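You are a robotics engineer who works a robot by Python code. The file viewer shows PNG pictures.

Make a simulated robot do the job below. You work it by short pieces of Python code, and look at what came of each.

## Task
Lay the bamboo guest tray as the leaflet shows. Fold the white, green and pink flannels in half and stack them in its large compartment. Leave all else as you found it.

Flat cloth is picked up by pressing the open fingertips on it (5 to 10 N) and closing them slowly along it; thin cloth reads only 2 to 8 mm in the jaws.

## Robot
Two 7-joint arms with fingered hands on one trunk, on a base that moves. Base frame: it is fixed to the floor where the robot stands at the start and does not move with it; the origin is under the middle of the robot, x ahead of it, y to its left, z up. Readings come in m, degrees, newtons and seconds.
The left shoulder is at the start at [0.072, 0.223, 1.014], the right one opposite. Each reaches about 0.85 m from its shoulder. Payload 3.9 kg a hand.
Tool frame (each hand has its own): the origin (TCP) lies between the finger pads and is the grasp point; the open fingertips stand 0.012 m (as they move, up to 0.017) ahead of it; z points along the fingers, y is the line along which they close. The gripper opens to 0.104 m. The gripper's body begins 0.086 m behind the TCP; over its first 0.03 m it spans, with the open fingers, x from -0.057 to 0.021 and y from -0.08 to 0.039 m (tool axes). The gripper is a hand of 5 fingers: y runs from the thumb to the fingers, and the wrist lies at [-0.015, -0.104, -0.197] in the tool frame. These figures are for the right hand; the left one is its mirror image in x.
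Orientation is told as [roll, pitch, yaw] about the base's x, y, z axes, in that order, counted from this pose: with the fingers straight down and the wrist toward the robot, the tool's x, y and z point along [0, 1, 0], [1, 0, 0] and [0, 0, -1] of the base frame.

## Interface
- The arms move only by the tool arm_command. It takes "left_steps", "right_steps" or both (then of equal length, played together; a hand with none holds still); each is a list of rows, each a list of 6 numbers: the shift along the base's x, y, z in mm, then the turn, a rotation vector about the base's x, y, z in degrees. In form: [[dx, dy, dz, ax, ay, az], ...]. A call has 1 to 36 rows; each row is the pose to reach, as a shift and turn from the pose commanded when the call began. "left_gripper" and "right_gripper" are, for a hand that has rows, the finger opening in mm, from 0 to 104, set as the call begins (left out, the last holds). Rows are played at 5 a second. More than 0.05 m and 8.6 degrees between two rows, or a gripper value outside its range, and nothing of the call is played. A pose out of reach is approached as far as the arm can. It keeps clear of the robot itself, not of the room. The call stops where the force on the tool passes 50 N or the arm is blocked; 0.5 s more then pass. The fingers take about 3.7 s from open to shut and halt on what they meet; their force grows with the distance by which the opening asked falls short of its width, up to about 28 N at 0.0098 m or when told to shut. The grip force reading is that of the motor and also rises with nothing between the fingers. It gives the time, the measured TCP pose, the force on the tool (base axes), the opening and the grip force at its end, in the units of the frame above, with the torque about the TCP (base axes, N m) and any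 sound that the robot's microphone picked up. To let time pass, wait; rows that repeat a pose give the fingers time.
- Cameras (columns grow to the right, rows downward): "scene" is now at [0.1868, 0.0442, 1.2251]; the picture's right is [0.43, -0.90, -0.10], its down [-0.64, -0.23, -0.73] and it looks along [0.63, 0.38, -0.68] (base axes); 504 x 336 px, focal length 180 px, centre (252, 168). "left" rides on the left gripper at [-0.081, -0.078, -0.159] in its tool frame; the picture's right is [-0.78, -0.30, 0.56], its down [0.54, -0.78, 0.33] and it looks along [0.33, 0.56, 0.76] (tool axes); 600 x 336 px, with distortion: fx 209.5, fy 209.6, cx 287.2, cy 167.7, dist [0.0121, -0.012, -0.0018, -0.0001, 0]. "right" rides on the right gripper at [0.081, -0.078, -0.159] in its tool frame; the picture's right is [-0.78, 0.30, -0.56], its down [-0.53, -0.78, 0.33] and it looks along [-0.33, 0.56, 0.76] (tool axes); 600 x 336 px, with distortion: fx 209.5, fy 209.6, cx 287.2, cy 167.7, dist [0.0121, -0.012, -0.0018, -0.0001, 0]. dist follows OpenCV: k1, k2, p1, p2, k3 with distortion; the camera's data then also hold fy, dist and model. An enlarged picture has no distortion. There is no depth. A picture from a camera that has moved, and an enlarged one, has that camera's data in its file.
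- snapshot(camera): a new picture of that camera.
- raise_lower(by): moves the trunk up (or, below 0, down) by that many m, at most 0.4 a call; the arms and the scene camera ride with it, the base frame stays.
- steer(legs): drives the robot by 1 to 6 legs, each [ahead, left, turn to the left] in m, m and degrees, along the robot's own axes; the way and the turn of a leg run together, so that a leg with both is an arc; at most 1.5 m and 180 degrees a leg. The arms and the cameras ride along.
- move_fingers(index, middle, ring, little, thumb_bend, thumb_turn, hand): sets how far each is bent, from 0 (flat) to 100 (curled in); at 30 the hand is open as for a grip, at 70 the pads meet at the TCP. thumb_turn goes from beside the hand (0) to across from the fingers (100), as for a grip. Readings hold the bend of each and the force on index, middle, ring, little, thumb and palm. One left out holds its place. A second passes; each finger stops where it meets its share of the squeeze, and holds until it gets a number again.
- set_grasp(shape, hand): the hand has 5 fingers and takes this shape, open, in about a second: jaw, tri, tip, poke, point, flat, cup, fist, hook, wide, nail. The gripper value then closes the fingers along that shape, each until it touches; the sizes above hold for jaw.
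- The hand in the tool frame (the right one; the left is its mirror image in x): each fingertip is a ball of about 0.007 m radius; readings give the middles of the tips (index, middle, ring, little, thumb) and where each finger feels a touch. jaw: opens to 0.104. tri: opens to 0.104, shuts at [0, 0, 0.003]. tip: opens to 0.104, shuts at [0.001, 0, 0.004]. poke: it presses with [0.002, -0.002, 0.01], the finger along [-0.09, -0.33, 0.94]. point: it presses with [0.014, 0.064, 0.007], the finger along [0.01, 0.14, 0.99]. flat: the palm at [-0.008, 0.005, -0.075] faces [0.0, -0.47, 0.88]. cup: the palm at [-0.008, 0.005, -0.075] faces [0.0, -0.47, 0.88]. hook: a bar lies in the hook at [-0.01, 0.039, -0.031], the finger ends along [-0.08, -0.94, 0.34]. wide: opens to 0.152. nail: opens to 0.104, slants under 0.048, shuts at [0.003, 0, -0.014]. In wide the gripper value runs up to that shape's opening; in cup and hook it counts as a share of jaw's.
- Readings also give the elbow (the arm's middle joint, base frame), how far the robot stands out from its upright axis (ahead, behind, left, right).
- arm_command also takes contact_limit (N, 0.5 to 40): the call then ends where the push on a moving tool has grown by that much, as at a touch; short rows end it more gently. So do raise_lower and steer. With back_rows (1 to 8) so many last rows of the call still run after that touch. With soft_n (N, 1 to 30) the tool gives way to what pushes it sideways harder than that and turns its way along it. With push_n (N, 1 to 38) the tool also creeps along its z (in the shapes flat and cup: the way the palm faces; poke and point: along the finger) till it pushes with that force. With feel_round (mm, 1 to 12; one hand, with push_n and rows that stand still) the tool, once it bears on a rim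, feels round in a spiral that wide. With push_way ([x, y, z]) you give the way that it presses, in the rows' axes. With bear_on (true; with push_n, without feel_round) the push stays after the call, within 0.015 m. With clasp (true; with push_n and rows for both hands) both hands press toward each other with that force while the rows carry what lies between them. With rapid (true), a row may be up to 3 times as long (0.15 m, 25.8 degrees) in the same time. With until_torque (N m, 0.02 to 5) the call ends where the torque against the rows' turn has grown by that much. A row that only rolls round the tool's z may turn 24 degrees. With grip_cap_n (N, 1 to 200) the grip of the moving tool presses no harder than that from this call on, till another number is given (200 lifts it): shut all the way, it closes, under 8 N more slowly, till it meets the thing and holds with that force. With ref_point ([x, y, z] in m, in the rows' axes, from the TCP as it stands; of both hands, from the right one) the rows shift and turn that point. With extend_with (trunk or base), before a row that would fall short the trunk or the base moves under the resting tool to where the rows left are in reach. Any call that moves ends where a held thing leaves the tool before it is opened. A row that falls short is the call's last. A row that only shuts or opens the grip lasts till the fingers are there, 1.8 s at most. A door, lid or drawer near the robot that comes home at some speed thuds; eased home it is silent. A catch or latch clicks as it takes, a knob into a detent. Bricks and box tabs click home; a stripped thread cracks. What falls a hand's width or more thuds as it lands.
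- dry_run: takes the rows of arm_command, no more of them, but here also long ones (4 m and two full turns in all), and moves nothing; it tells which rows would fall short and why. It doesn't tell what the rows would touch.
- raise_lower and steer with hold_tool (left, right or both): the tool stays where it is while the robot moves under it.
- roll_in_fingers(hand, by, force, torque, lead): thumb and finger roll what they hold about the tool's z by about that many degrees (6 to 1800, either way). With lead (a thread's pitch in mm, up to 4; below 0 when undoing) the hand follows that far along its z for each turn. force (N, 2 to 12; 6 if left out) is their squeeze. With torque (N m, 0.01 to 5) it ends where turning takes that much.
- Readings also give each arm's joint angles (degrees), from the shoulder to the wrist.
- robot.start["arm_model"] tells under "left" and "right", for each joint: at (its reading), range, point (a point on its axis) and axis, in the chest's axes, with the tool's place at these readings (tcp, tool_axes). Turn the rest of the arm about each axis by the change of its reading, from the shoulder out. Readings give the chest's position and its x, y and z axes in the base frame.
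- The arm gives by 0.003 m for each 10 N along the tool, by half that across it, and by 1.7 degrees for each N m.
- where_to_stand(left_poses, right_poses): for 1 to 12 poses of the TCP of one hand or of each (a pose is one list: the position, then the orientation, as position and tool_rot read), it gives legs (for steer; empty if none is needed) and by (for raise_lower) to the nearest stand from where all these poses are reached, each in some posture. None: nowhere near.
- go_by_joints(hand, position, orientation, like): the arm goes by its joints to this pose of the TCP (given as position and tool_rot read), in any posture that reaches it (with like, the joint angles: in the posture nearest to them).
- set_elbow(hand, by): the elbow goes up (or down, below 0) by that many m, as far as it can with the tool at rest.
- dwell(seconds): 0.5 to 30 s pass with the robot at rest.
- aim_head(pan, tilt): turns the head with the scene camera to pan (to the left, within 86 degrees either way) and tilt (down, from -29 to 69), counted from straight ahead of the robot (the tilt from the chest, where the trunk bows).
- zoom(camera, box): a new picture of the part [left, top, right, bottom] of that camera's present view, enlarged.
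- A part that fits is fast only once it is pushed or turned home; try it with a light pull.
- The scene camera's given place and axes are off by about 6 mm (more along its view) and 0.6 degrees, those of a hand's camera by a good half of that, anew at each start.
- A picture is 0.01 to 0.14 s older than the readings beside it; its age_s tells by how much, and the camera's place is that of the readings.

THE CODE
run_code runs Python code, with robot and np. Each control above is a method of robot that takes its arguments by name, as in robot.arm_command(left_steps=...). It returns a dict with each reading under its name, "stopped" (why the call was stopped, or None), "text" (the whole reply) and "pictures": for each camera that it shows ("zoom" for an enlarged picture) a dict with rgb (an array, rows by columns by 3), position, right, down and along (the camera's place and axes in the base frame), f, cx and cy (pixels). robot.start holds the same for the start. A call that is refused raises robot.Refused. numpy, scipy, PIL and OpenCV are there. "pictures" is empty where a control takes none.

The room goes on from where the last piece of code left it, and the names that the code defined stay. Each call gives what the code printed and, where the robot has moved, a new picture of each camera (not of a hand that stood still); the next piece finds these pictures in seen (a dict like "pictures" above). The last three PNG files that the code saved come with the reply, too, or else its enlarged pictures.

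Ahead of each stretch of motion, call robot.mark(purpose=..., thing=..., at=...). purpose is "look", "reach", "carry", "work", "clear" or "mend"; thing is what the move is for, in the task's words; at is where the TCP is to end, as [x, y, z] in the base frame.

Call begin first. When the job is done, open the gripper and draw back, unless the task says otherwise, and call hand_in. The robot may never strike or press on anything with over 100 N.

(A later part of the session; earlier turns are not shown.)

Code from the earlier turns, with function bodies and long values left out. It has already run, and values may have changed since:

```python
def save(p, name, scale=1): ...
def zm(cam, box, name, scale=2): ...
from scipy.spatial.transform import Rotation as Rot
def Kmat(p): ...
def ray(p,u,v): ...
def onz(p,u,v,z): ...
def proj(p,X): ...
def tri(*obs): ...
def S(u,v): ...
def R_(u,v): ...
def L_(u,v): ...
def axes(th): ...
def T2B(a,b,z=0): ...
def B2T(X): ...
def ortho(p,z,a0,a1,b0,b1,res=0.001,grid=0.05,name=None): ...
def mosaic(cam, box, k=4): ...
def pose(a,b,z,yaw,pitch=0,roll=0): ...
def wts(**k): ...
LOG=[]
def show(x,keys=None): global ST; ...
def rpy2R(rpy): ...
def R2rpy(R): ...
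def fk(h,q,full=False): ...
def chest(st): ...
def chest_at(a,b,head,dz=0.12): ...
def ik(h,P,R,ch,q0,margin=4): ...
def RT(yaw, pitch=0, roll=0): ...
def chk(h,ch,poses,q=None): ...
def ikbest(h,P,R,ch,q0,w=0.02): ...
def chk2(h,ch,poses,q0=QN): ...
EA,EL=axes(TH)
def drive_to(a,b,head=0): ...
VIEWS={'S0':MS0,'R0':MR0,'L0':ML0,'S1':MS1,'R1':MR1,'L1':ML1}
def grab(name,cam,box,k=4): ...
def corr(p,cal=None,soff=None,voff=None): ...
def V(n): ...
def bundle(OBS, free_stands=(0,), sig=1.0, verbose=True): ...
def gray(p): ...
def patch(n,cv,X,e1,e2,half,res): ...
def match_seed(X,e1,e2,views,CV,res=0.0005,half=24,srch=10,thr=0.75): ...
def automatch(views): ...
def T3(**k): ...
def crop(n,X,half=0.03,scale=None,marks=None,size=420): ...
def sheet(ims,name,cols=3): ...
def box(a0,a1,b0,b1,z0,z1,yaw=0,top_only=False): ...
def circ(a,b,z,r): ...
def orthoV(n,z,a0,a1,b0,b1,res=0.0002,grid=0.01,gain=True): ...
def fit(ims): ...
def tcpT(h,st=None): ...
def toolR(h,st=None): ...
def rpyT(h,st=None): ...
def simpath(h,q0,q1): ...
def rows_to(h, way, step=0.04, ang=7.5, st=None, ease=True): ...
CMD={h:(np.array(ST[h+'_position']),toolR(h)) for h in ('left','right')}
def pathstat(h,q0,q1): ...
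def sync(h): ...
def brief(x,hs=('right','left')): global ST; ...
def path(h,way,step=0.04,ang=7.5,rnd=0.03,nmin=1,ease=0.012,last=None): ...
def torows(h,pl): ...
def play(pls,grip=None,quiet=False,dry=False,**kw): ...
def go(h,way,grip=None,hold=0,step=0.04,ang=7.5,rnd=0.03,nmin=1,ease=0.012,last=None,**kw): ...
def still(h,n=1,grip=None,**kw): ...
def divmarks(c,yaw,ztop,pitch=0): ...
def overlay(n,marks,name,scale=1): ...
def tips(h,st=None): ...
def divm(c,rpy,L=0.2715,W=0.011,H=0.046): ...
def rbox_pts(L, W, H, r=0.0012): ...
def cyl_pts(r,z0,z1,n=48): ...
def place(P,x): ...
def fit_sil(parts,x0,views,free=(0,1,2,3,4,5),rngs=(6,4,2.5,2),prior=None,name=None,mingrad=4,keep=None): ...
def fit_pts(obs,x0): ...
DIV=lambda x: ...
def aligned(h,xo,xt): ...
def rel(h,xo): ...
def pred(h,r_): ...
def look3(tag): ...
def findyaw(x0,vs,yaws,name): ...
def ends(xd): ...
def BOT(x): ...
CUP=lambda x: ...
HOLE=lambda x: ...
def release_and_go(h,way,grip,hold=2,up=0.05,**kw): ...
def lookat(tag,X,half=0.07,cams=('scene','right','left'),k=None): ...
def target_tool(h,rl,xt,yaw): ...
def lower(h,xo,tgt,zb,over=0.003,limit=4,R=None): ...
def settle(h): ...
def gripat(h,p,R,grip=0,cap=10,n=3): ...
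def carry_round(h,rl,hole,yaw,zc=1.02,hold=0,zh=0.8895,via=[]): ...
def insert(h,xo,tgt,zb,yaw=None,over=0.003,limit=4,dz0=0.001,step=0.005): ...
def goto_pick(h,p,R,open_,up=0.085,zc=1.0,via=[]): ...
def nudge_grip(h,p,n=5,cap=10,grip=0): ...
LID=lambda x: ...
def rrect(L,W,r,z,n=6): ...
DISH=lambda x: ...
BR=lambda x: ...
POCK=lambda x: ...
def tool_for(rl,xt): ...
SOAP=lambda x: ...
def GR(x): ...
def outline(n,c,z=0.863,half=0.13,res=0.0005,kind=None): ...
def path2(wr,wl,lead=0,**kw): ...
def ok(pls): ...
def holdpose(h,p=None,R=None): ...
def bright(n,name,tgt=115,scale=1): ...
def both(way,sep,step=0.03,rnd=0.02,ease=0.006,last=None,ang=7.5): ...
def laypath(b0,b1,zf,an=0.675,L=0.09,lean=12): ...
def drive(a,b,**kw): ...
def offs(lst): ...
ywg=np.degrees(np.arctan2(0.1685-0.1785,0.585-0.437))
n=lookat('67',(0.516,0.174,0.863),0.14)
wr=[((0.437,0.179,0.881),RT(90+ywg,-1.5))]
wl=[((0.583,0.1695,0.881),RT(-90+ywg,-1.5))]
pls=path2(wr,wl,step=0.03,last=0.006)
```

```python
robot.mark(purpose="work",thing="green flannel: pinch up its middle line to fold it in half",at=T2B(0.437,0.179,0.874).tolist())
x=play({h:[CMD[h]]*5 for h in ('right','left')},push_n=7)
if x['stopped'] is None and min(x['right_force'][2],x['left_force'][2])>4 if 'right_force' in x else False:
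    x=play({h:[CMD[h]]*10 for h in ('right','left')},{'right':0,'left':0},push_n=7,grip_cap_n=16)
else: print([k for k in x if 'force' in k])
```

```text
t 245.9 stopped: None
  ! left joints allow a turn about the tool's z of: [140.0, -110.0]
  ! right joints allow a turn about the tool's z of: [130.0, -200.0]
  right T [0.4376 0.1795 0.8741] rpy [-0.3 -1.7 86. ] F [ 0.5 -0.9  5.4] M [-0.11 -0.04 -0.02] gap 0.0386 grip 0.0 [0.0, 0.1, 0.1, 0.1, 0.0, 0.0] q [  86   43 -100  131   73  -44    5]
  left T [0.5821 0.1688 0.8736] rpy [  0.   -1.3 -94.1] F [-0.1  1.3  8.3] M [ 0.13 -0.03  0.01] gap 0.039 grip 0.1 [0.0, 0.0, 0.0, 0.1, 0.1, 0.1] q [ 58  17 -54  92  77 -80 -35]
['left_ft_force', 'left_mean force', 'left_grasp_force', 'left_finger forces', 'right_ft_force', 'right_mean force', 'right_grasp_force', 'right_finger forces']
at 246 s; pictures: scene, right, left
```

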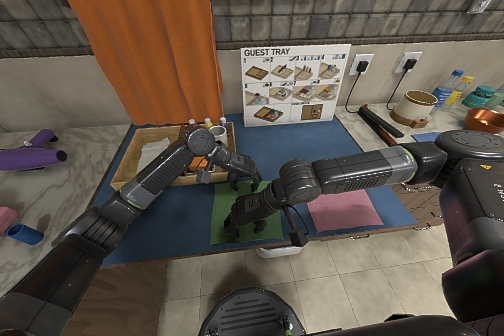

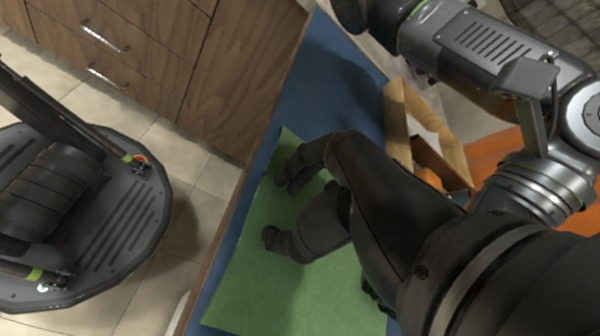

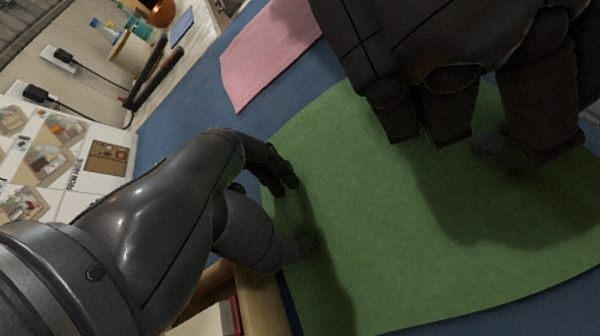

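```python
x=play({h:[CMD[h]]*10 for h in ('right','left')},{'right':0,'left':0},push_n=7,grip_cap_n=16)
print(tips('left'),tips('right'))
n=lookat('68',(0.516,0.174,0.863),0.14)
sheet([crop('R68',(0.437,0.179,0.87),0.05,size=600),crop('L68',(0.583,0.169,0.87),0.05,size=600),crop('L68',(0.516,0.174,0.87),0.13,size=600)],'a.png',3)
```

```text
t 249.8 stopped: None
  ! left joints allow a turn about the tool's z of: [140.0, -110.0]
  ! right joints allow a turn about the tool's z of: [130.0, -200.0]
  right T [0.4378 0.1786 0.8743] rpy [-0.4 -1.8 86. ] F [ 0.9 -2.8  6.8] M [-0.16 -0.01  0.02] gap 0.0 grip 16.0 [0.0, 0.0, 0.0, 0.0, 0.1, 0.1] q [ 86  43 -99 131  73 -44   5]
  left T [0.5815 0.1691 0.8731] rpy [ -0.1  -1.3 -94.1] F [-1.8  1.1  6.7] M [ 0.11 -0.03  0.05] gap 0.0 grip 16.1 [0.1, 0.1, 0.0, 0.0, 0.0, 0.0] q [ 58  18 -54  92  77 -80 -35]
[array([0.5752, 0.1721, 0.8704]), array([0.5896, 0.1716, 0.8712]), array([0.6057, 0.1726, 0.938 ]), array([0.6191, 0.1743, 0.9425]), array([0.5827, 0.1866, 0.8691])] [array([0.427 , 0.176 , 0.8719]), array([0.4472, 0.1767, 0.8713]), array([0.4611, 0.1696, 0.9395]), array([0.4745, 0.1679, 0.9448]), array([0.4372, 0.1604, 0.8703])]
at 250 s; pictures: scene, right, left, a.png
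```

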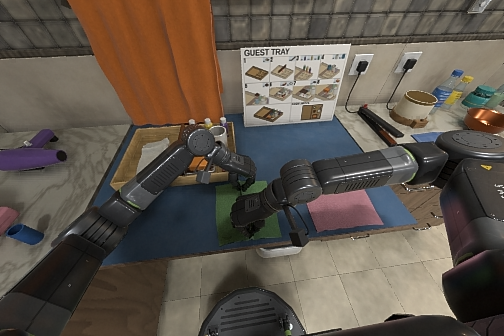

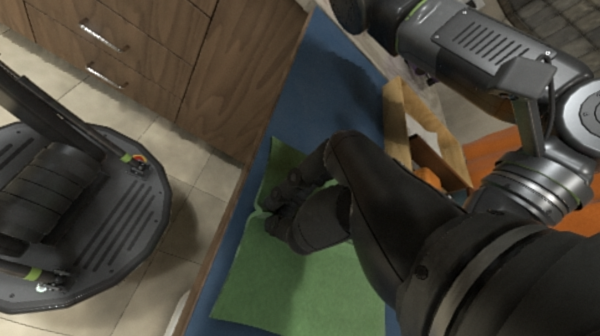

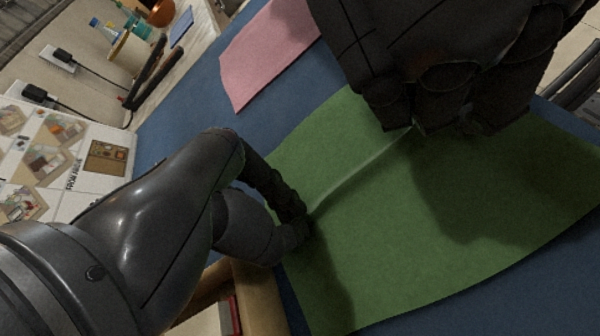

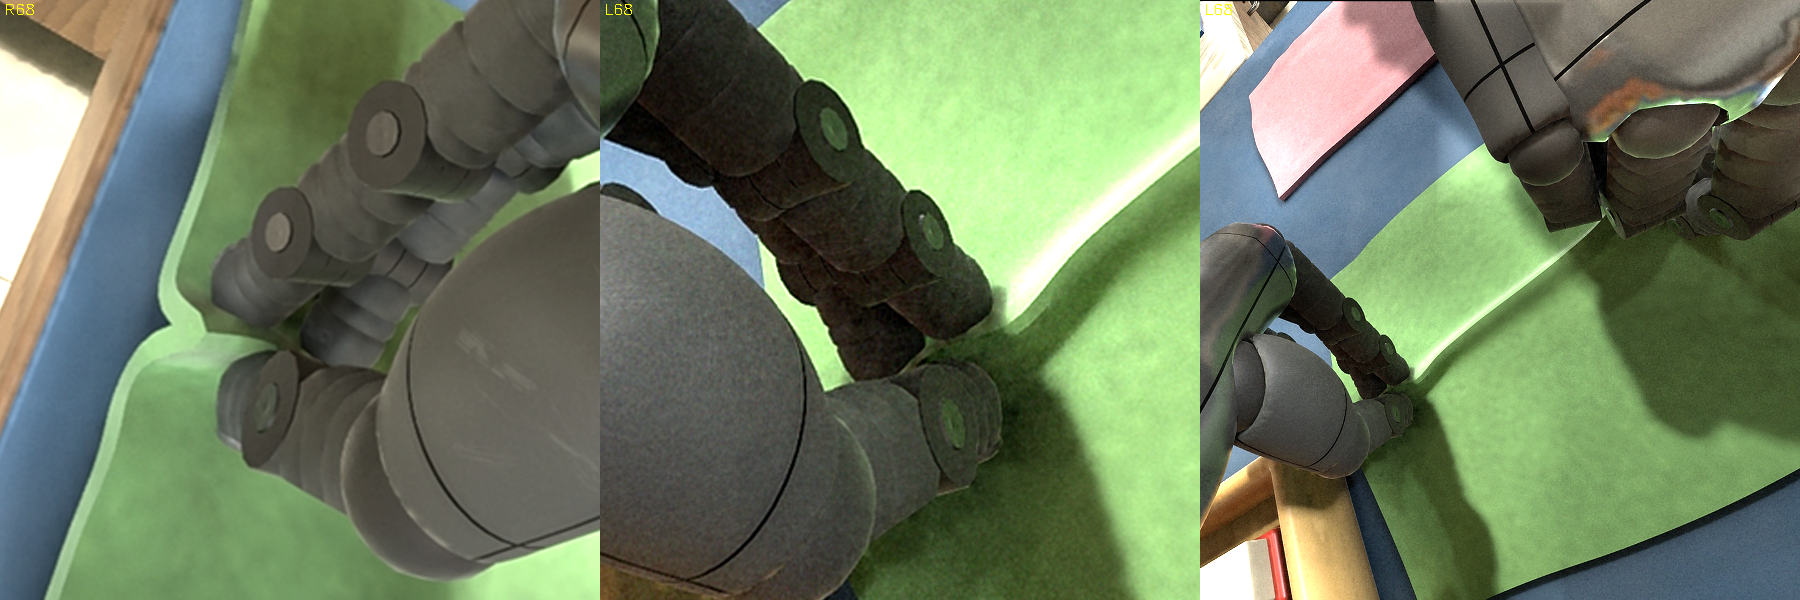

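```python
print(x['text'][:2500])
lookat('69',(0.43,0.17,0.87),0.03,cams=('right','scene'));lookat('69',(0.583,0.178,0.87),0.03,cams=('left',))
sheet([crop('R69',(0.43,0.17,0.87),0.028,size=620),crop('L69',(0.583,0.178,0.87),0.028,size=620),crop('S69',(0.43,0.17,0.87),0.04,size=620)],'a.png',3)
sheet(fit([orthoV(x,0.863,0.39,0.65,0.04,0.31,0.0006,0.02) for x in ['S68','R68','L68']]),'b.png',3)
```

```text
t: 249.8
left_position: [0.4542, 0.4006, 0.8731]
left_tool_rot: [-0.1, -1.3, -68.9]
left_ft_force: [-2.1, 0.2, 6.7]
left_mean force: [-2.11, 1.18, 6.67]
left_torque: [0.11, 0.02, 0.05]
left_finger_gap: 0.0
left_grasp_force: 16.1
left_shape: tri
left_bend: [71.0, 73.0, 100.0, 100.0, 62.0, 100.0]
left_finger forces: [0.1, 0.1, 0.0, 0.0, 0.0, 0.0]
left_fingertips: [[-0.0065, -0.0026, 0.0027], [0.0079, -0.0031, 0.0018], [0.0237, -0.0038, -0.065], [0.037, -0.0063, -0.0696], [-0.0001, -0.0176, 0.0036]]
left_joint angles: [57.5, 17.5, -53.7, 92.2, 76.8, -79.8, -35.3]
left_elbow: [0.176, 0.644, 0.971]
right_position: [0.3201, 0.348, 0.8743]
right_tool_rot: [-0.4, -1.8, 111.2]
right_ft_force: [2.0, -2.2, 6.8]
right_mean force: [2.23, -2.67, 6.75]
right_torque: [-0.14, -0.08, 0.02]
right_finger_gap: 0.0
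right_grasp_force: 16.0
right_shape: tri
right_bend: [71.0, 72.0, 100.0, 100.0, 63.0, 100.0]
right_finger forces: [0.0, 0.0, 0.0, 0.0, 0.1, 0.1]
right_fingertips: [[0.0106, -0.0034, 0.0022], [-0.0095, -0.0013, 0.003], [-0.0243, -0.0053, -0.0652], [-0.0378, -0.0059, -0.0705], [-0.0006, -0.0183, 0.0034]]
right_joint angles: [86.1, 43.1, -99.4, 130.9, 73.0, -44.0, 4.6]
right_elbow: [0.478, -0.03, 1.112]
left joints allow a turn about the tool's z of: [140.0, -110.0]
right joints allow a turn about the tool's z of: [130.0, -200.0]
trunk travel left (down, up): [-0.265, 0.126]
robot x, y, heading: [0.0468, 0.2435, 25.3]
stands out: [0.52, 0.39, 0.38, 0.5]
chest position: [0.0318, 0.2366, 1.1494]
chest axes: [[0.9029, 0.4256, -0.0597], [-0.4263, 0.9046, 0.0008], [0.0544, 0.0247, 0.9982]]
head pan, tilt: [-8.0, 45.0]
at 250 s; pictures: a.png, b.png
```

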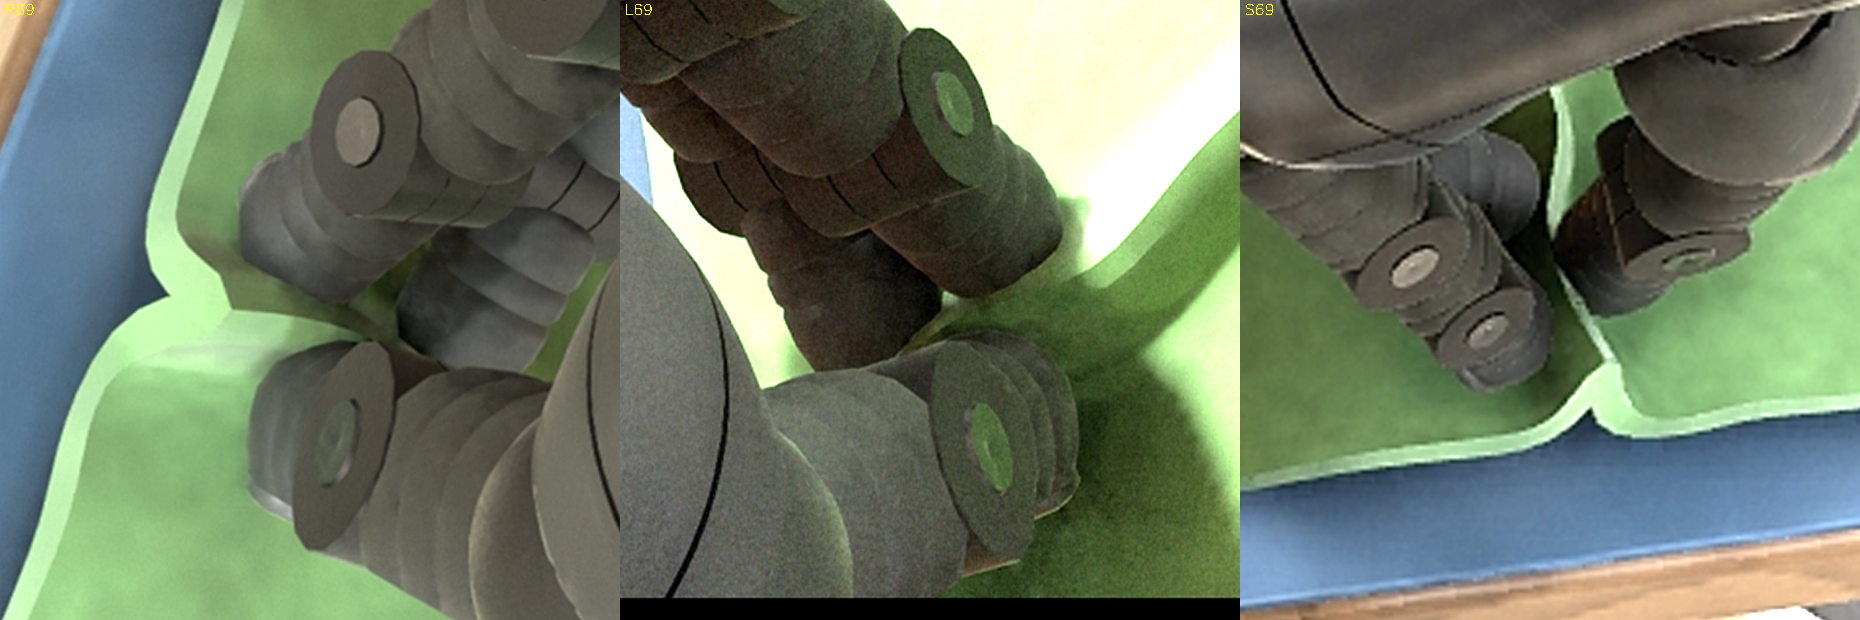

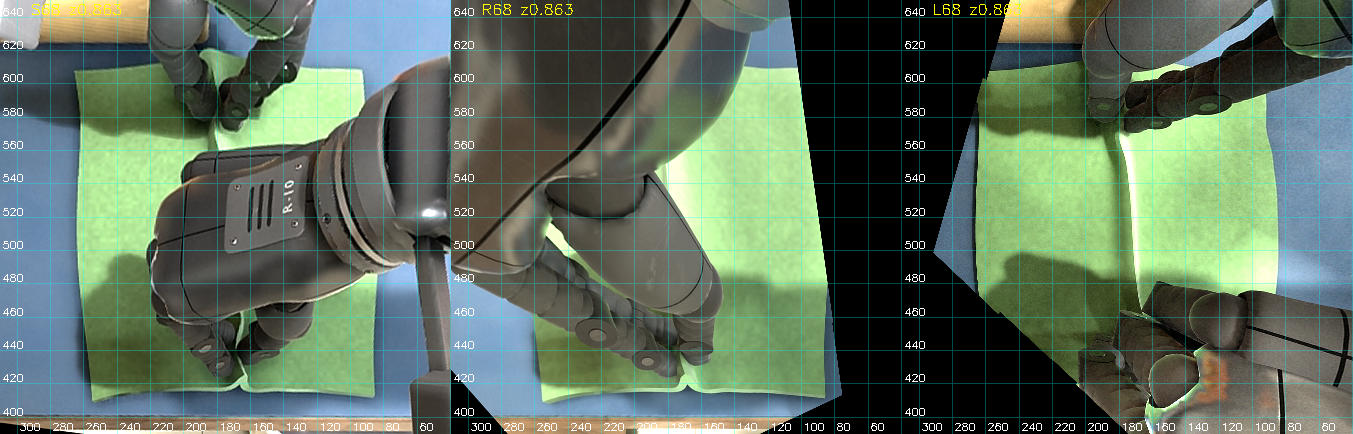

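```python
robot.mark(purpose="carry",thing="green flannel: lift it by its middle line so it hangs folded in half",at=T2B(0.437,0.179,1.014).tolist())
x=play(offs([(0,0,0.004),(0,0,0.010),(0,0,0.019),(0,0,0.030),(0,0,0.040),(0,0,0.045)]))
print(tips('left'),tips('right'))
lookat('70',(0.51,0.174,0.89),0.14)
sheet([crop('R70',(0.437,0.17,0.91),0.05,size=600),crop('L70',(0.55,0.175,0.90),0.1,size=600),crop('S70',(0.5,0.174,0.89),0.13,size=600)],'a.png',3)
```

```text
t 251.5 stopped: None
  ! left joints allow a turn about the tool's z of: [140.0, -100.0]
  ! right joints allow a turn about the tool's z of: [40.0, -200.0]
  right T [0.4376 0.1793 0.9166] rpy [-0.3 -2.  86. ] F [ 0.7  0.  -0.1] M [ 0.02 -0.03 -0.01] gap 0.0 grip 16.5 [0.1, 0.0, 0.0, 0.1, 0.0, 0.1] q [ 91  44 -95 133  80 -47   5]
  left T [0.5824 0.1693 0.9153] rpy [ -0.1  -1.4 -94.1] F [-1.1  0.3  0.1] M [-0.05 -0.04  0.03] gap 0.0 grip 15.9 [0.0, 0.1, 0.0, 0.1, 0.1, 0.0] q [ 61  17 -52  94  79 -83 -32]
[array([0.5761, 0.1723, 0.9125]), array([0.5912, 0.1726, 0.9133]), array([0.6066, 0.173 , 0.9801]), array([0.62  , 0.1747, 0.9847]), array([0.5836, 0.1868, 0.9113])] [array([0.4268, 0.1768, 0.9142]), array([0.447 , 0.1775, 0.9136]), array([0.461 , 0.1701, 0.9817]), array([0.4744, 0.1684, 0.987 ]), array([0.437 , 0.1612, 0.9126])]
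at 252 s; pictures: scene, right, left, a.png
```

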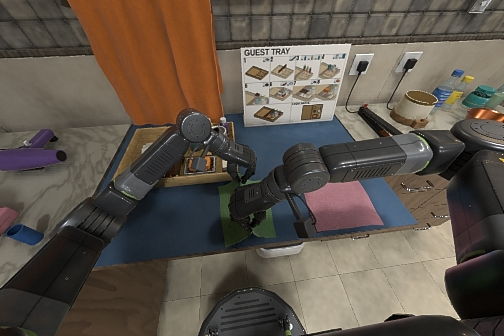

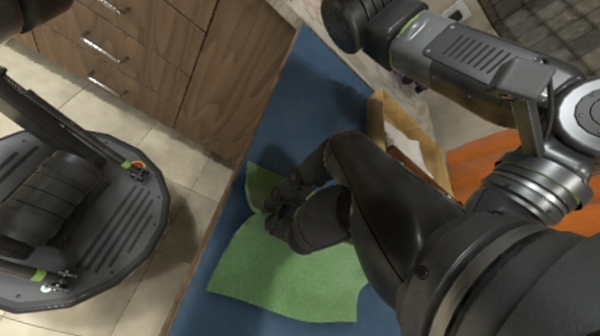

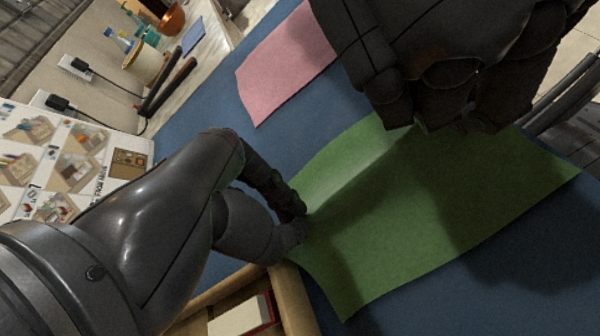

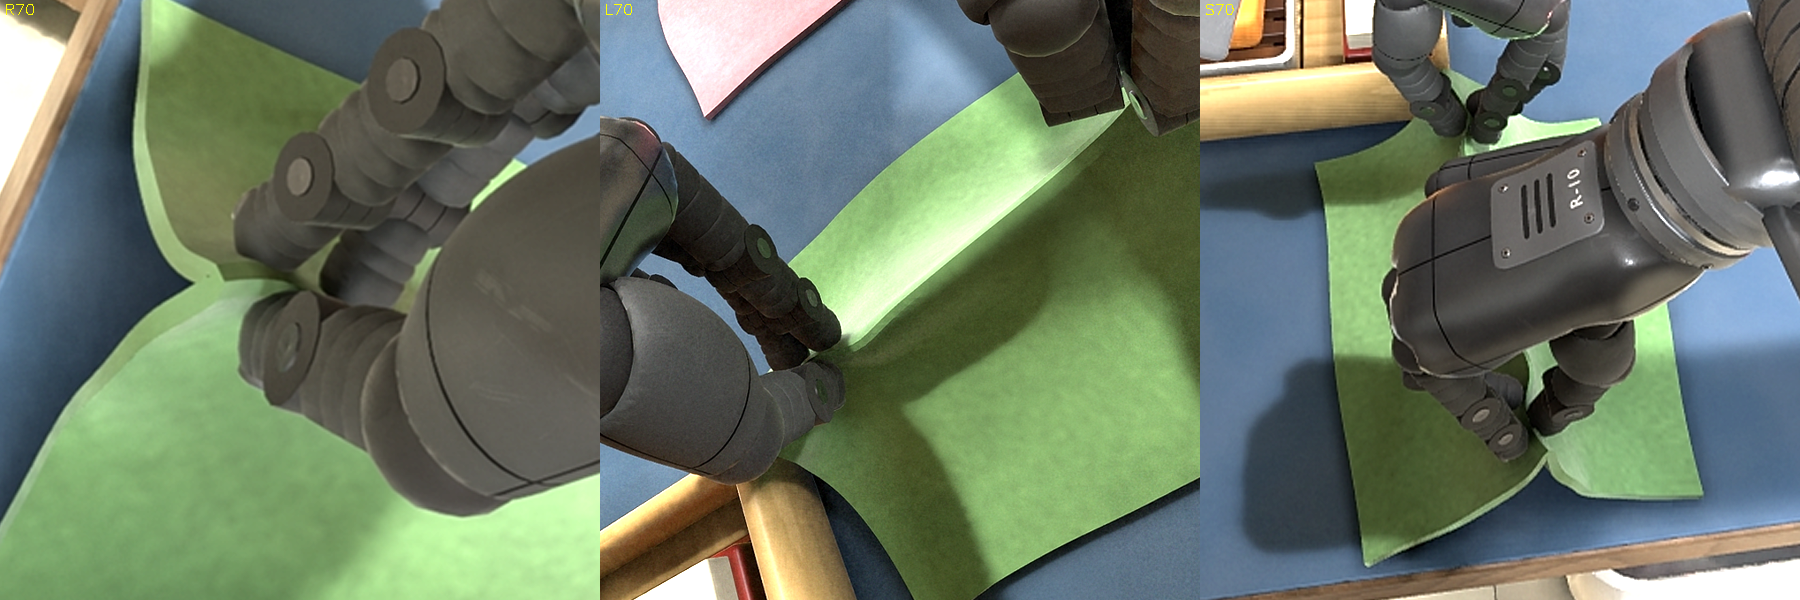

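```python
def rigid(way,**kw):
    """both hands keep their relative pose; way: list of (da,db,dz,lean) from the commanded poses; lean turns each hand about the table's a axis through its own TCP"""
    W={}
    for h in ('right','left'):
        p=B2T(CMD[h][0]);R=CMD[h][1]
        W[h]=[(p+np.array(w[:3]),Rot.from_rotvec(np.radians(w[3] if len(w)>3 else 0)*EA).as_matrix()@R) for w in way]
    return path2(W['right'],W['left'],**kw)
print(B2T(CMD['right'][0]),B2T(CMD['left'][0]))
for s in (6,-6):
    R=Rot.from_rotvec(np.radians(s)*EA).as_matrix()@RT(90,-1.5); print(s,B2T(R[:,2]))
print('lean6',B2T(RT(90,-7.5)[:,2]),B2T(RT(-90,4.5)[:,2]))
pls=rigid([(0,0,0.105),(0,0.30,0.105)],step=0.03,rnd=0.025,ease=0.01)
print(len(pls['right']),ok(pls))
ch=chest(ST)
chk2('right',ch,[('l',0.437,0.48,1.02,86,-1.5)]);chk2('left',ch,[('l',0.583,0.47,1.02,-94,-1.5)])
```

```text
[0.4378 0.1786 0.9193] [0.5815 0.1691 0.9181]
6 [ 0.      0.1305 -0.9914]
-6 [ 0.     -0.0785 -0.9969]
lean6 [ 0.      0.1305 -0.9914] [-0.      0.0785 -0.9969]
16 True
  l          err   0.0 [102. -13. -85.  87.  87. -56.  18.] elbow [0.48 0.07 1.19]
  l          err   0.0 [ 88.  62. -70.  92. 122. -87. -61.] elbow [0.34 0.7  1.14]
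at 252 s; pictures: scene
```

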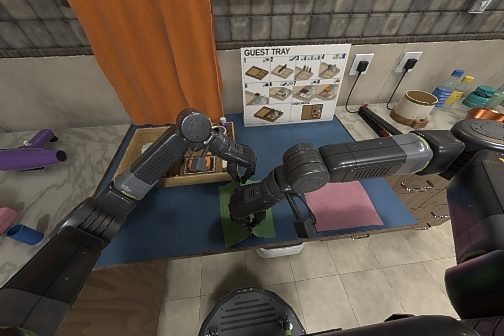

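```python
robot.mark(purpose="carry",thing="green flannel, hanging folded in half, to the large compartment",at=T2B(0.682,0.556,0.985).tolist())
pls=rigid([(0,0,0.108),(0,0.24,0.108)],step=0.028,rnd=0.02,ease=0.009)
assert ok(pls)
x=play(pls)
print(B2T(x['left_elbow']),B2T(x['right_elbow']))
print(tips('left'),tips('right'))
lookat('71',(0.51,0.414,0.97),0.13)
sheet([crop('R71',(0.46,0.414,0.98),0.09,size=600),crop('L71',(0.53,0.414,0.97),0.12,size=600),crop('S71',(0.5,0.414,0.97),0.13,size=600)],'a.png',3)
```

```text
t 255.8 stopped: None
  ! left joints allow a turn about the tool's z of: [130.0, -110.0]
  ! right joints allow a turn about the tool's z of: [80.0, -80.0]
  right T [0.4376 0.4191 1.0241] rpy [-0.3 -1.9 86. ] F [ 0.3 -0.  -0.2] M [ 0.01 -0.04 -0.02] gap 0.0 grip 16.5 [0.0, 0.0, 0.0, 0.0, 0.0, 0.0] q [106  -1 -88 101  89 -52  21]
  left T [0.5823 0.4084 1.023 ] rpy [  0.   -1.6 -94.1] F [-0.7  0.1  0.3] M [-0.   -0.01  0.02] gap 0.0 grip 15.8 [0.0, 0.0, 0.0, 0.0, 0.0, 0.1] q [  64   43  -32   97  102 -103  -44]
[0.3918 0.6401 1.042 ] [0.4879 0.0058 1.222 ]
[array([0.576 , 0.4114, 1.0202]), array([0.5911, 0.4117, 1.021 ]), array([0.6064, 0.4123, 1.0879]), array([0.6198, 0.414 , 1.0924]), array([0.5835, 0.4259, 1.0189])] [array([0.4268, 0.4165, 1.0217]), array([0.447 , 0.4172, 1.0211]), array([0.461 , 0.41  , 1.0892]), array([0.4743, 0.4082, 1.0946]), array([0.4369, 0.4009, 1.0201])]
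at 256 s; pictures: scene, right, left, a.png
```

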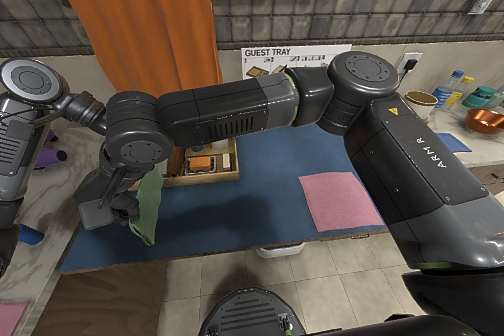

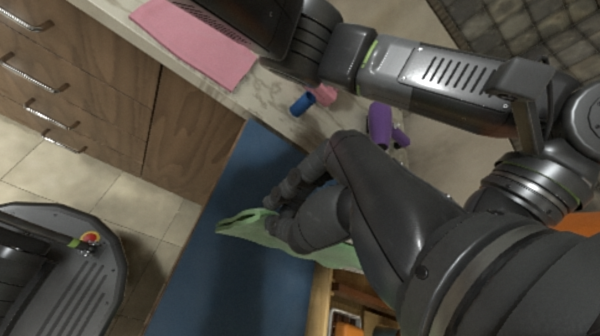

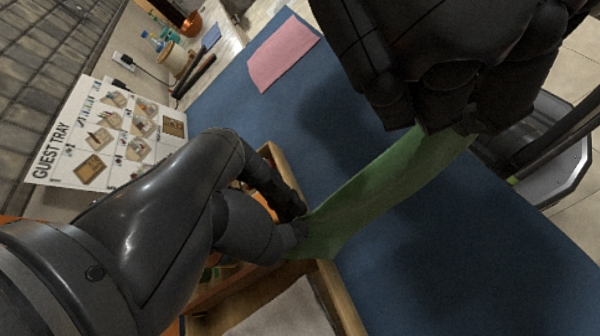

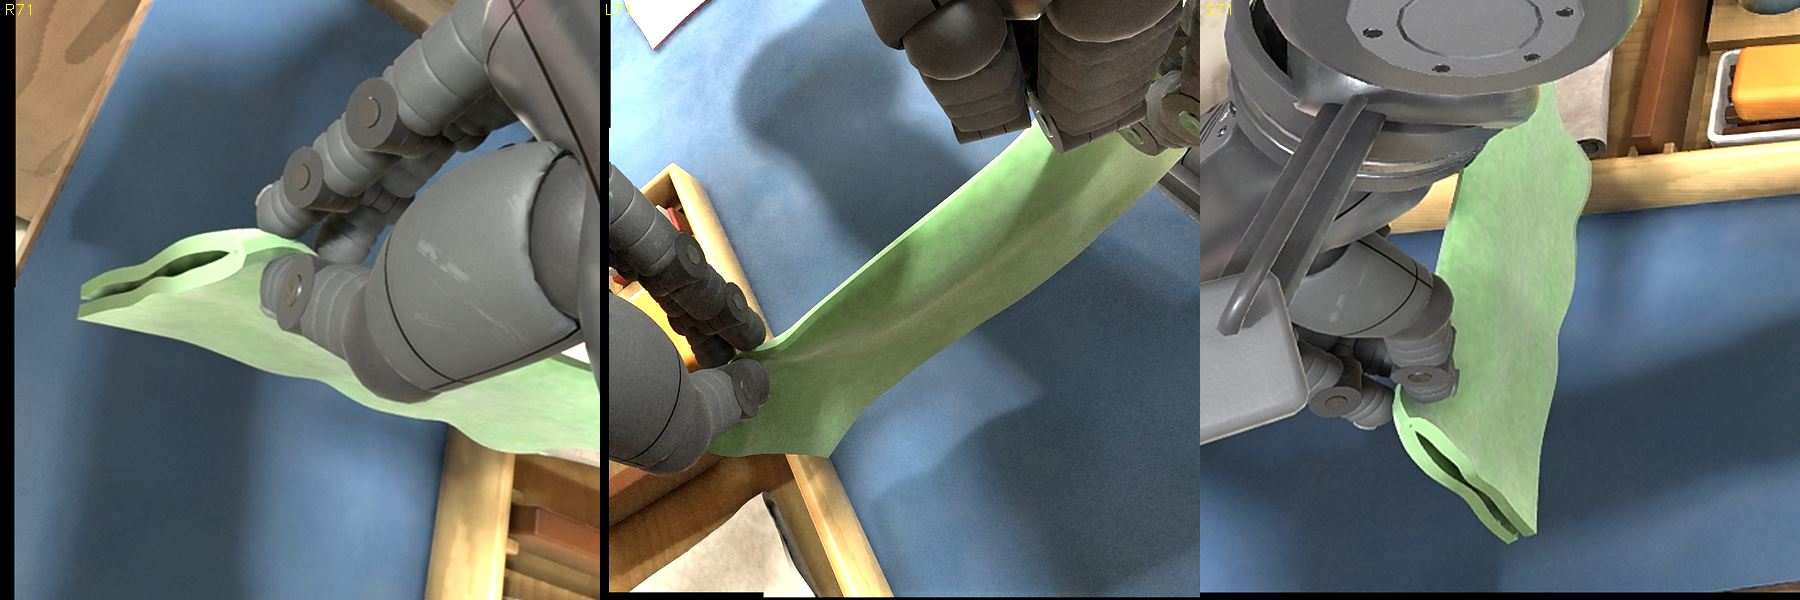

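```python
def cray(n,X,half,size,u,v):
    p=V(n);uv=proj(p,T2B(*X))[0];d=(T2B(*X)-p['position'])@p['along'];hp=half*p['f']/d;sc=size/(2*hp)
    U=uv[0]+(u-size/2)/sc;Vv=uv[1]+(v-size/2)/sc
    r=np.array(p['along'])+np.array(p['right'])*(U-p['cx'])/p['f']+np.array(p['down'])*(Vv-p['cy'])/p['f']
    return np.array(p['position']),r/np.linalg.norm(r)
def meet(rays):
    A=sum(np.eye(3)-np.outer(r,r) for o,r in rays);b=sum((np.eye(3)-np.outer(r,r))@o for o,r in rays);X=np.linalg.solve(A,b)
    return B2T(X).round(4),[round(float(np.linalg.norm(np.cross(X-o,r))),4) for o,r in rays]
print('near bottom',meet([cray('R71',(0.46,0.414,0.98),0.09,600,80,303),cray('S71',(0.5,0.414,0.97),0.13,600,322,537)]))
print('near top',meet([cray('R71',(0.46,0.414,0.98),0.09,600,243,243),cray('S71',(0.5,0.414,0.97),0.13,600,212,420)]))
x=drive(0.226,0.275)
print(B2T(x['left_elbow']),B2T(x['right_elbow']))
lookat('72',(0.70,0.48,0.9),0.2)
sheet(fit([orthoV(x,0.876,0.60,0.93,0.37,0.60,0.0005,0.02) for x in ['S72','R72','L72']]),'a.png',3)
```

```text
near bottom (array([0.4118, 0.4017, 0.9284]), [0.0002, 0.0002])
near top (array([0.4241, 0.409 , 1.0121]), [0.0013, 0.0013])
leg [ 0.08   0.075 -0.1  ]
t 257.7 stopped: None
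  right T [0.5191 0.4936 1.0229] rpy [-0.2 -1.8 86. ] F [ 0.4  0.4 -0.2] M [-0.04 -0.05 -0.01] gap 0.0 grip 16.0 [0.0, 0.0, 0.0, 0.1, 0.0, 0.0] q [106  -1 -89 101  89 -52  21]
  left T [0.6637 0.4835 1.0219] rpy [ -0.1  -1.7 -94. ] F [-0.9 -0.   0. ] M [-0.01 -0.04  0.02] gap 0.0 grip 16.4 [0.0, 0.0, 0.1, 0.0, 0.0, 0.0] q [  64   43  -31   96  102 -103  -44]
base [0.2221 0.274 ] 25.2
[0.4719 0.714  1.042 ] [0.5676 0.0788 1.221 ]
at 260 s; pictures: scene, right, left, a.png
```

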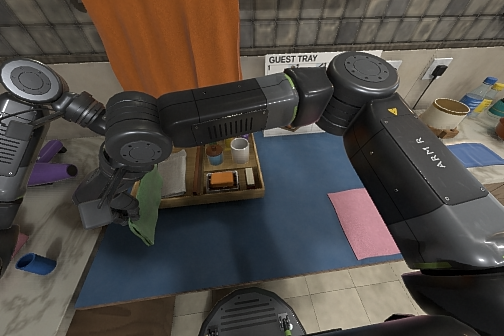

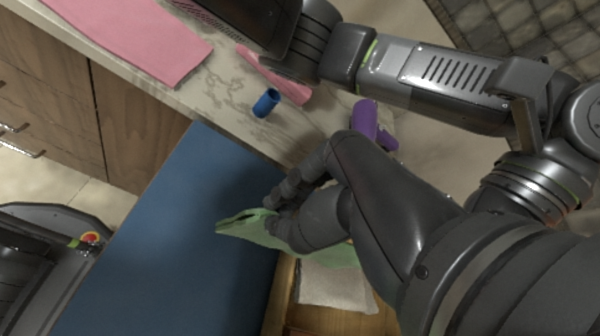

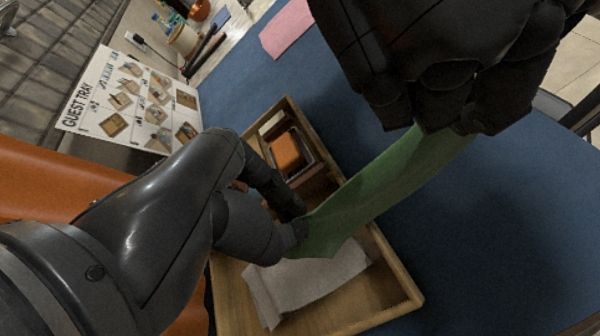

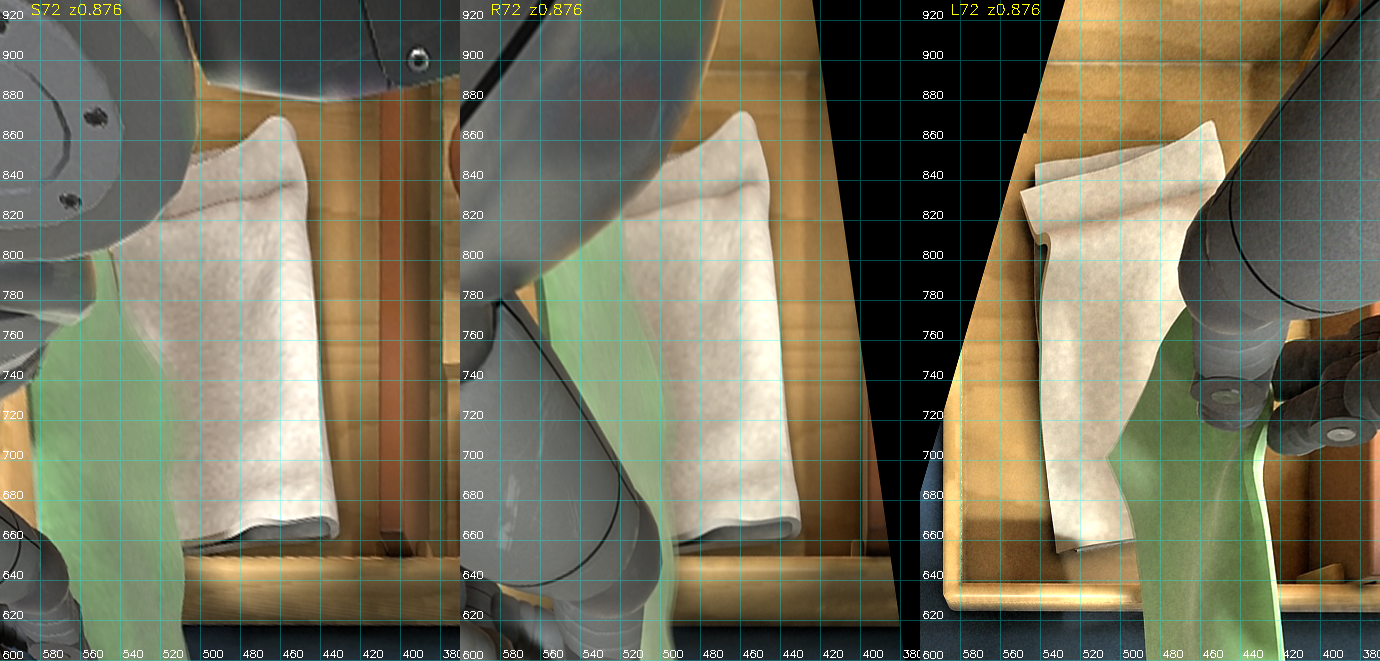

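```python
for i,x in enumerate(LOG):
    if x.get('t',0)>195 and x.get('t',0)<236 and 'left_fingertips' in x:
        print(i,x['t'],'L',B2T(x['left_position']).round(3),np.round(x['left_tool_rot'],0),x['left_finger_gap'],[f[1] for f in x['left_fingertips']],np.round(x['left_ft_force'],1),'R',B2T(x['right_position']).round(3),x['right_finger_gap'],[f[1] for f in x['right_fingertips']],np.round(x['right_ft_force'],1))
print([k for k in VIEWS][-45:])
```

```text
75 196.9 L [0.645 0.635 1.143] [-0.  0. 25.] 0.1037 [0.0585, 0.0594, 0.0593, 0.057, -0.0589] [-0.3  0.3 -0.1] R [0.685 0.312 0.905] 0.0655 [0.0386, 0.0384, -0.0037, -0.0044, -0.0424] [-0.1 -0.1  1. ]
76 199.4 L [0.645 0.635 1.143] [-0.  0. 25.] 0.1037 [0.0585, 0.0594, 0.0593, 0.057, -0.0589] [-0.3  0.2 -0.1] R [0.675 0.312 0.955] 0.0792 [0.0462, 0.0455, -0.0069, -0.0089, -0.0473] [-0.1  0.2  0.1]
77 200.3 L [0.645 0.635 1.143] [-0.  0. 25.] 0.1022 [0.0586, 0.0589, -0.0066, -0.0092, -0.0603] [-0.3  0.2  0. ] R [0.676 0.312 0.955] 0.0792 [0.0462, 0.0455, -0.0069, -0.0089, -0.0473] [-0.3  0.1 -0.3]
78 205.5 L [0.591 0.46  0.882] [  0.  -1. -66.] 0.0367 [0.0265, 0.0264, -0.007, -0.0077, -0.0275] [-0.3  0.3  0.2] R [0.437 0.466 0.88 ] 0.0374 [0.0258, 0.0267, -0.0069, -0.0089, -0.027] [-0.3  0.   0.2]
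79 206.8 L [0.592 0.461 0.874] [  0.  -2. -66.] 0.0398 [0.0265, 0.0264, -0.0066, -0.0077, -0.0271] [-2.   1.   5.9] R [0.436 0.466 0.875] 0.0378 [0.0258, 0.0267, -0.0069, -0.0089, -0.027] [ 0.8 -0.7  7.2]
80 208.1 L [0.584 0.462 0.874] [  0.  -2. -67.] 0.0386 [0.0265, 0.0253, -0.0066, -0.0077, -0.0278] [0.6 0.6 3. ] R [0.436 0.466 0.874] 0.0378 [0.0239, 0.0247, -0.0064, -0.0083, -0.027] [ 0.2 -2.1  7.3]
81 209.5 L [0.584 0.462 0.874] [  0.  -1. -67.] 0.0347 [0.0234, 0.0224, -0.0056, -0.0073, -0.0262] [-0.6  1.8  7.3] R [0.436 0.466 0.874] 0.0343 [0.0231, 0.0223, -0.0064, -0.0076, -0.027] [ 0.4 -1.3  7. ]
82 212.3 L [0.585 0.461 0.874] [  0.  -2. -67.] 0.0043 [0.0123, 0.0094, -0.0051, -0.0047, -0.0036] [ 2.2 -0.1  6.9] R [0.437 0.468 0.873] 0.0133 [0.0141, 0.0101, -0.0053, -0.0054, -0.0078] [-0.3  3.5  7.6]
83 213.8 L [0.585 0.461 0.874] [ -0.  -2. -66.] 0.0012 [0.0075, 0.0083, -0.0051, -0.0047, -0.0024] [1.  1.2 6.2] R [0.434 0.468 0.874] 0.0066 [0.0105, 0.0094, -0.0037, -0.0054, -0.0062] [-3.6  0.6  7.1]
84 216.5 L [0.585 0.465 0.987] [ -0.  -2. -66.] 0.0012 [0.0075, 0.007, -0.0051, -0.0047, -0.0037] [-3.4 -1.6  0. ] R [0.438 0.466 0.986] 0.0 [0.0046, 0.0071, -0.0037, -0.0054, -0.0052] [ 3.2  1.7 -0.2]
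85 219.4 L [0.597 0.471 1.011] [ -0.  -1. -65.] 0.0012 [0.0067, 0.007, -0.0051, -0.0047, -0.0037] [-2.5 -1.  -0.1] R [0.451 0.468 1.01 ] 0.0 [0.0046, 0.0071, -0.0037, -0.0054, -0.0052] [ 1.9  1.2 -0.2]
86 221.2 L [0.597 0.534 1.011] [ -0.  -1. -65.] 0.0012 [0.0067, 0.007, -0.0051, -0.0047, -0.0037] [-2.5 -1.2  0.3] R [0.451 0.531 1.011] 0.0 [0.0046, 0.0071, -0.0037, -0.0054, -0.0052] [ 2.   1.6 -0.1]
87 224.9 L [0.822 0.558 0.971] [ -1.   4. -65.] 0.0012 [0.0067, 0.007, -0.0051, -0.0047, -0.0037] [-2.  -0.8  0.2] R [0.677 0.554 0.971] 0.0 [0.0046, 0.0071, -0.0037, -0.0054, -0.0052] [ 1.7  0.8 -0.1]
88 228.4 L [0.821 0.464 0.888] [ -0.  11. -65.] 0.0012 [0.0067, 0.007, -0.0051, -0.0047, -0.0037] [-2.8 -1.3  0.8] R [0.674 0.465 0.889] 0.0 [0.0062, 0.0071, -0.0037, -0.0054, -0.0042] [2.1 1.7 1.7]
89 230.9 L [0.821 0.452 0.955] [  0.  11. -65.] 0.0246 [0.02, 0.0196, -0.0067, -0.0077, -0.0202] [-0.1  0.2  0.5] R [0.674 0.453 0.953] 0.0222 [0.0183, 0.0189, -0.0079, -0.0074, -0.0199] [-0.2 -0.2 -0.4]
90 233.0 L [0.808 0.479 0.891] [  0.  -2. -53.] 0.0246 [0.02, 0.0196, -0.0067, -0.0077, -0.0202] [-0.1  0.2  0.2] R [0.676 0.462 0.946] 0.0222 [0.0183, 0.0189, -0.0079, -0.0074, -0.0199] [-0.2 -0.3  0. ]
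91 234.4 L [0.808 0.48  0.887] [  0.  -2. -53.] 0.0246 [0.02, 0.0196, -0.0067, -0.0077, -0.0202] [-0.2  0.2  1.4] R [0.676 0.462 0.946] 0.0222 [0.0183, 0.0189, -0.0079, -0.0074, -0.0199] [ 0.  -0.4 -0.2]
['L54', 'S55', 'R55', 'L55', 'S56', 'R57', 'S57', 'L58', 'R59', 'L59', 'R60', 'L60', 'S60', 'L61', 'R62', 'L62', 'S62', 'R63', 'L63', 'S63', 'S64', 'R64', 'L64', 'S65', 'R65', 'L65', 'S66', 'S67', 'R67', 'L67', 'S68', 'R68', 'L68', 'R69', 'S69', 'L69', 'S70', 'R70', 'L70', 'S71', 'R71', 'L71', 'S72', 'R72', 'L72']
at 260 s; pictures: none, as the robot has not moved
```

```python
def rig_to(way,**kw):
    """way: (a,b,z,lean) of the right TCP as measured; both hands rigid"""
    p=tcpT('right');return rigid([(w[0]-p[0],w[1]-p[1],w[2]-p[2],w[3]) for w in way],**kw)
pls=rig_to([(0.680,0.547,1.014,3),(0.683,0.548,0.984,4)],step=0.025,rnd=0.015,ease=0.008,last=0.005)
assert ok(pls)
x=play(pls)
print(B2T(x['left_elbow']),B2T(x['right_elbow']))
lookat('73',(0.75,0.52,0.92),0.16)
sheet(fit([orthoV(x,0.882,0.60,0.93,0.37,0.62,0.0005,0.02) for x in ['S73','R73','L73']]),'a.png',3)
sheet([crop(x,(0.75,0.52,0.92),0.15,size=600) for x in ['S73','R73','L73']],'b.png',3)
```

```text
t 263.1 stopped: None
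  ! left joints allow a turn about the tool's z of: [10.0, -110.0]
  ! right joints allow a turn about the tool's z of: [80.0, -20.0]
  right T [0.682  0.5469 0.9847] rpy [ 0.1 -5.8 86. ] F [0.7 0.5 0.2] M [-0.07 -0.06 -0.02] gap 0.0 grip 15.7 [0.0, 0.0, 0.0, 0.0, 0.0, 0.0] q [ 93 -13 -84  57 100 -54 -20]
  left T [0.8274 0.5369 0.9838] rpy [ -0.2   2.4 -94.1] F [-0.9  0.1  0.3] M [0.   0.   0.01] gap 0.0 grip 15.8 [0.1, 0.0, 0.0, 0.0, 0.1, 0.0] q [  85   24  -45   34   86 -104  -84]
[0.5516 0.6202 1.121 ] [0.5638 0.1436 1.148 ]
at 264 s; pictures: scene, right, left, a.png, b.png
```

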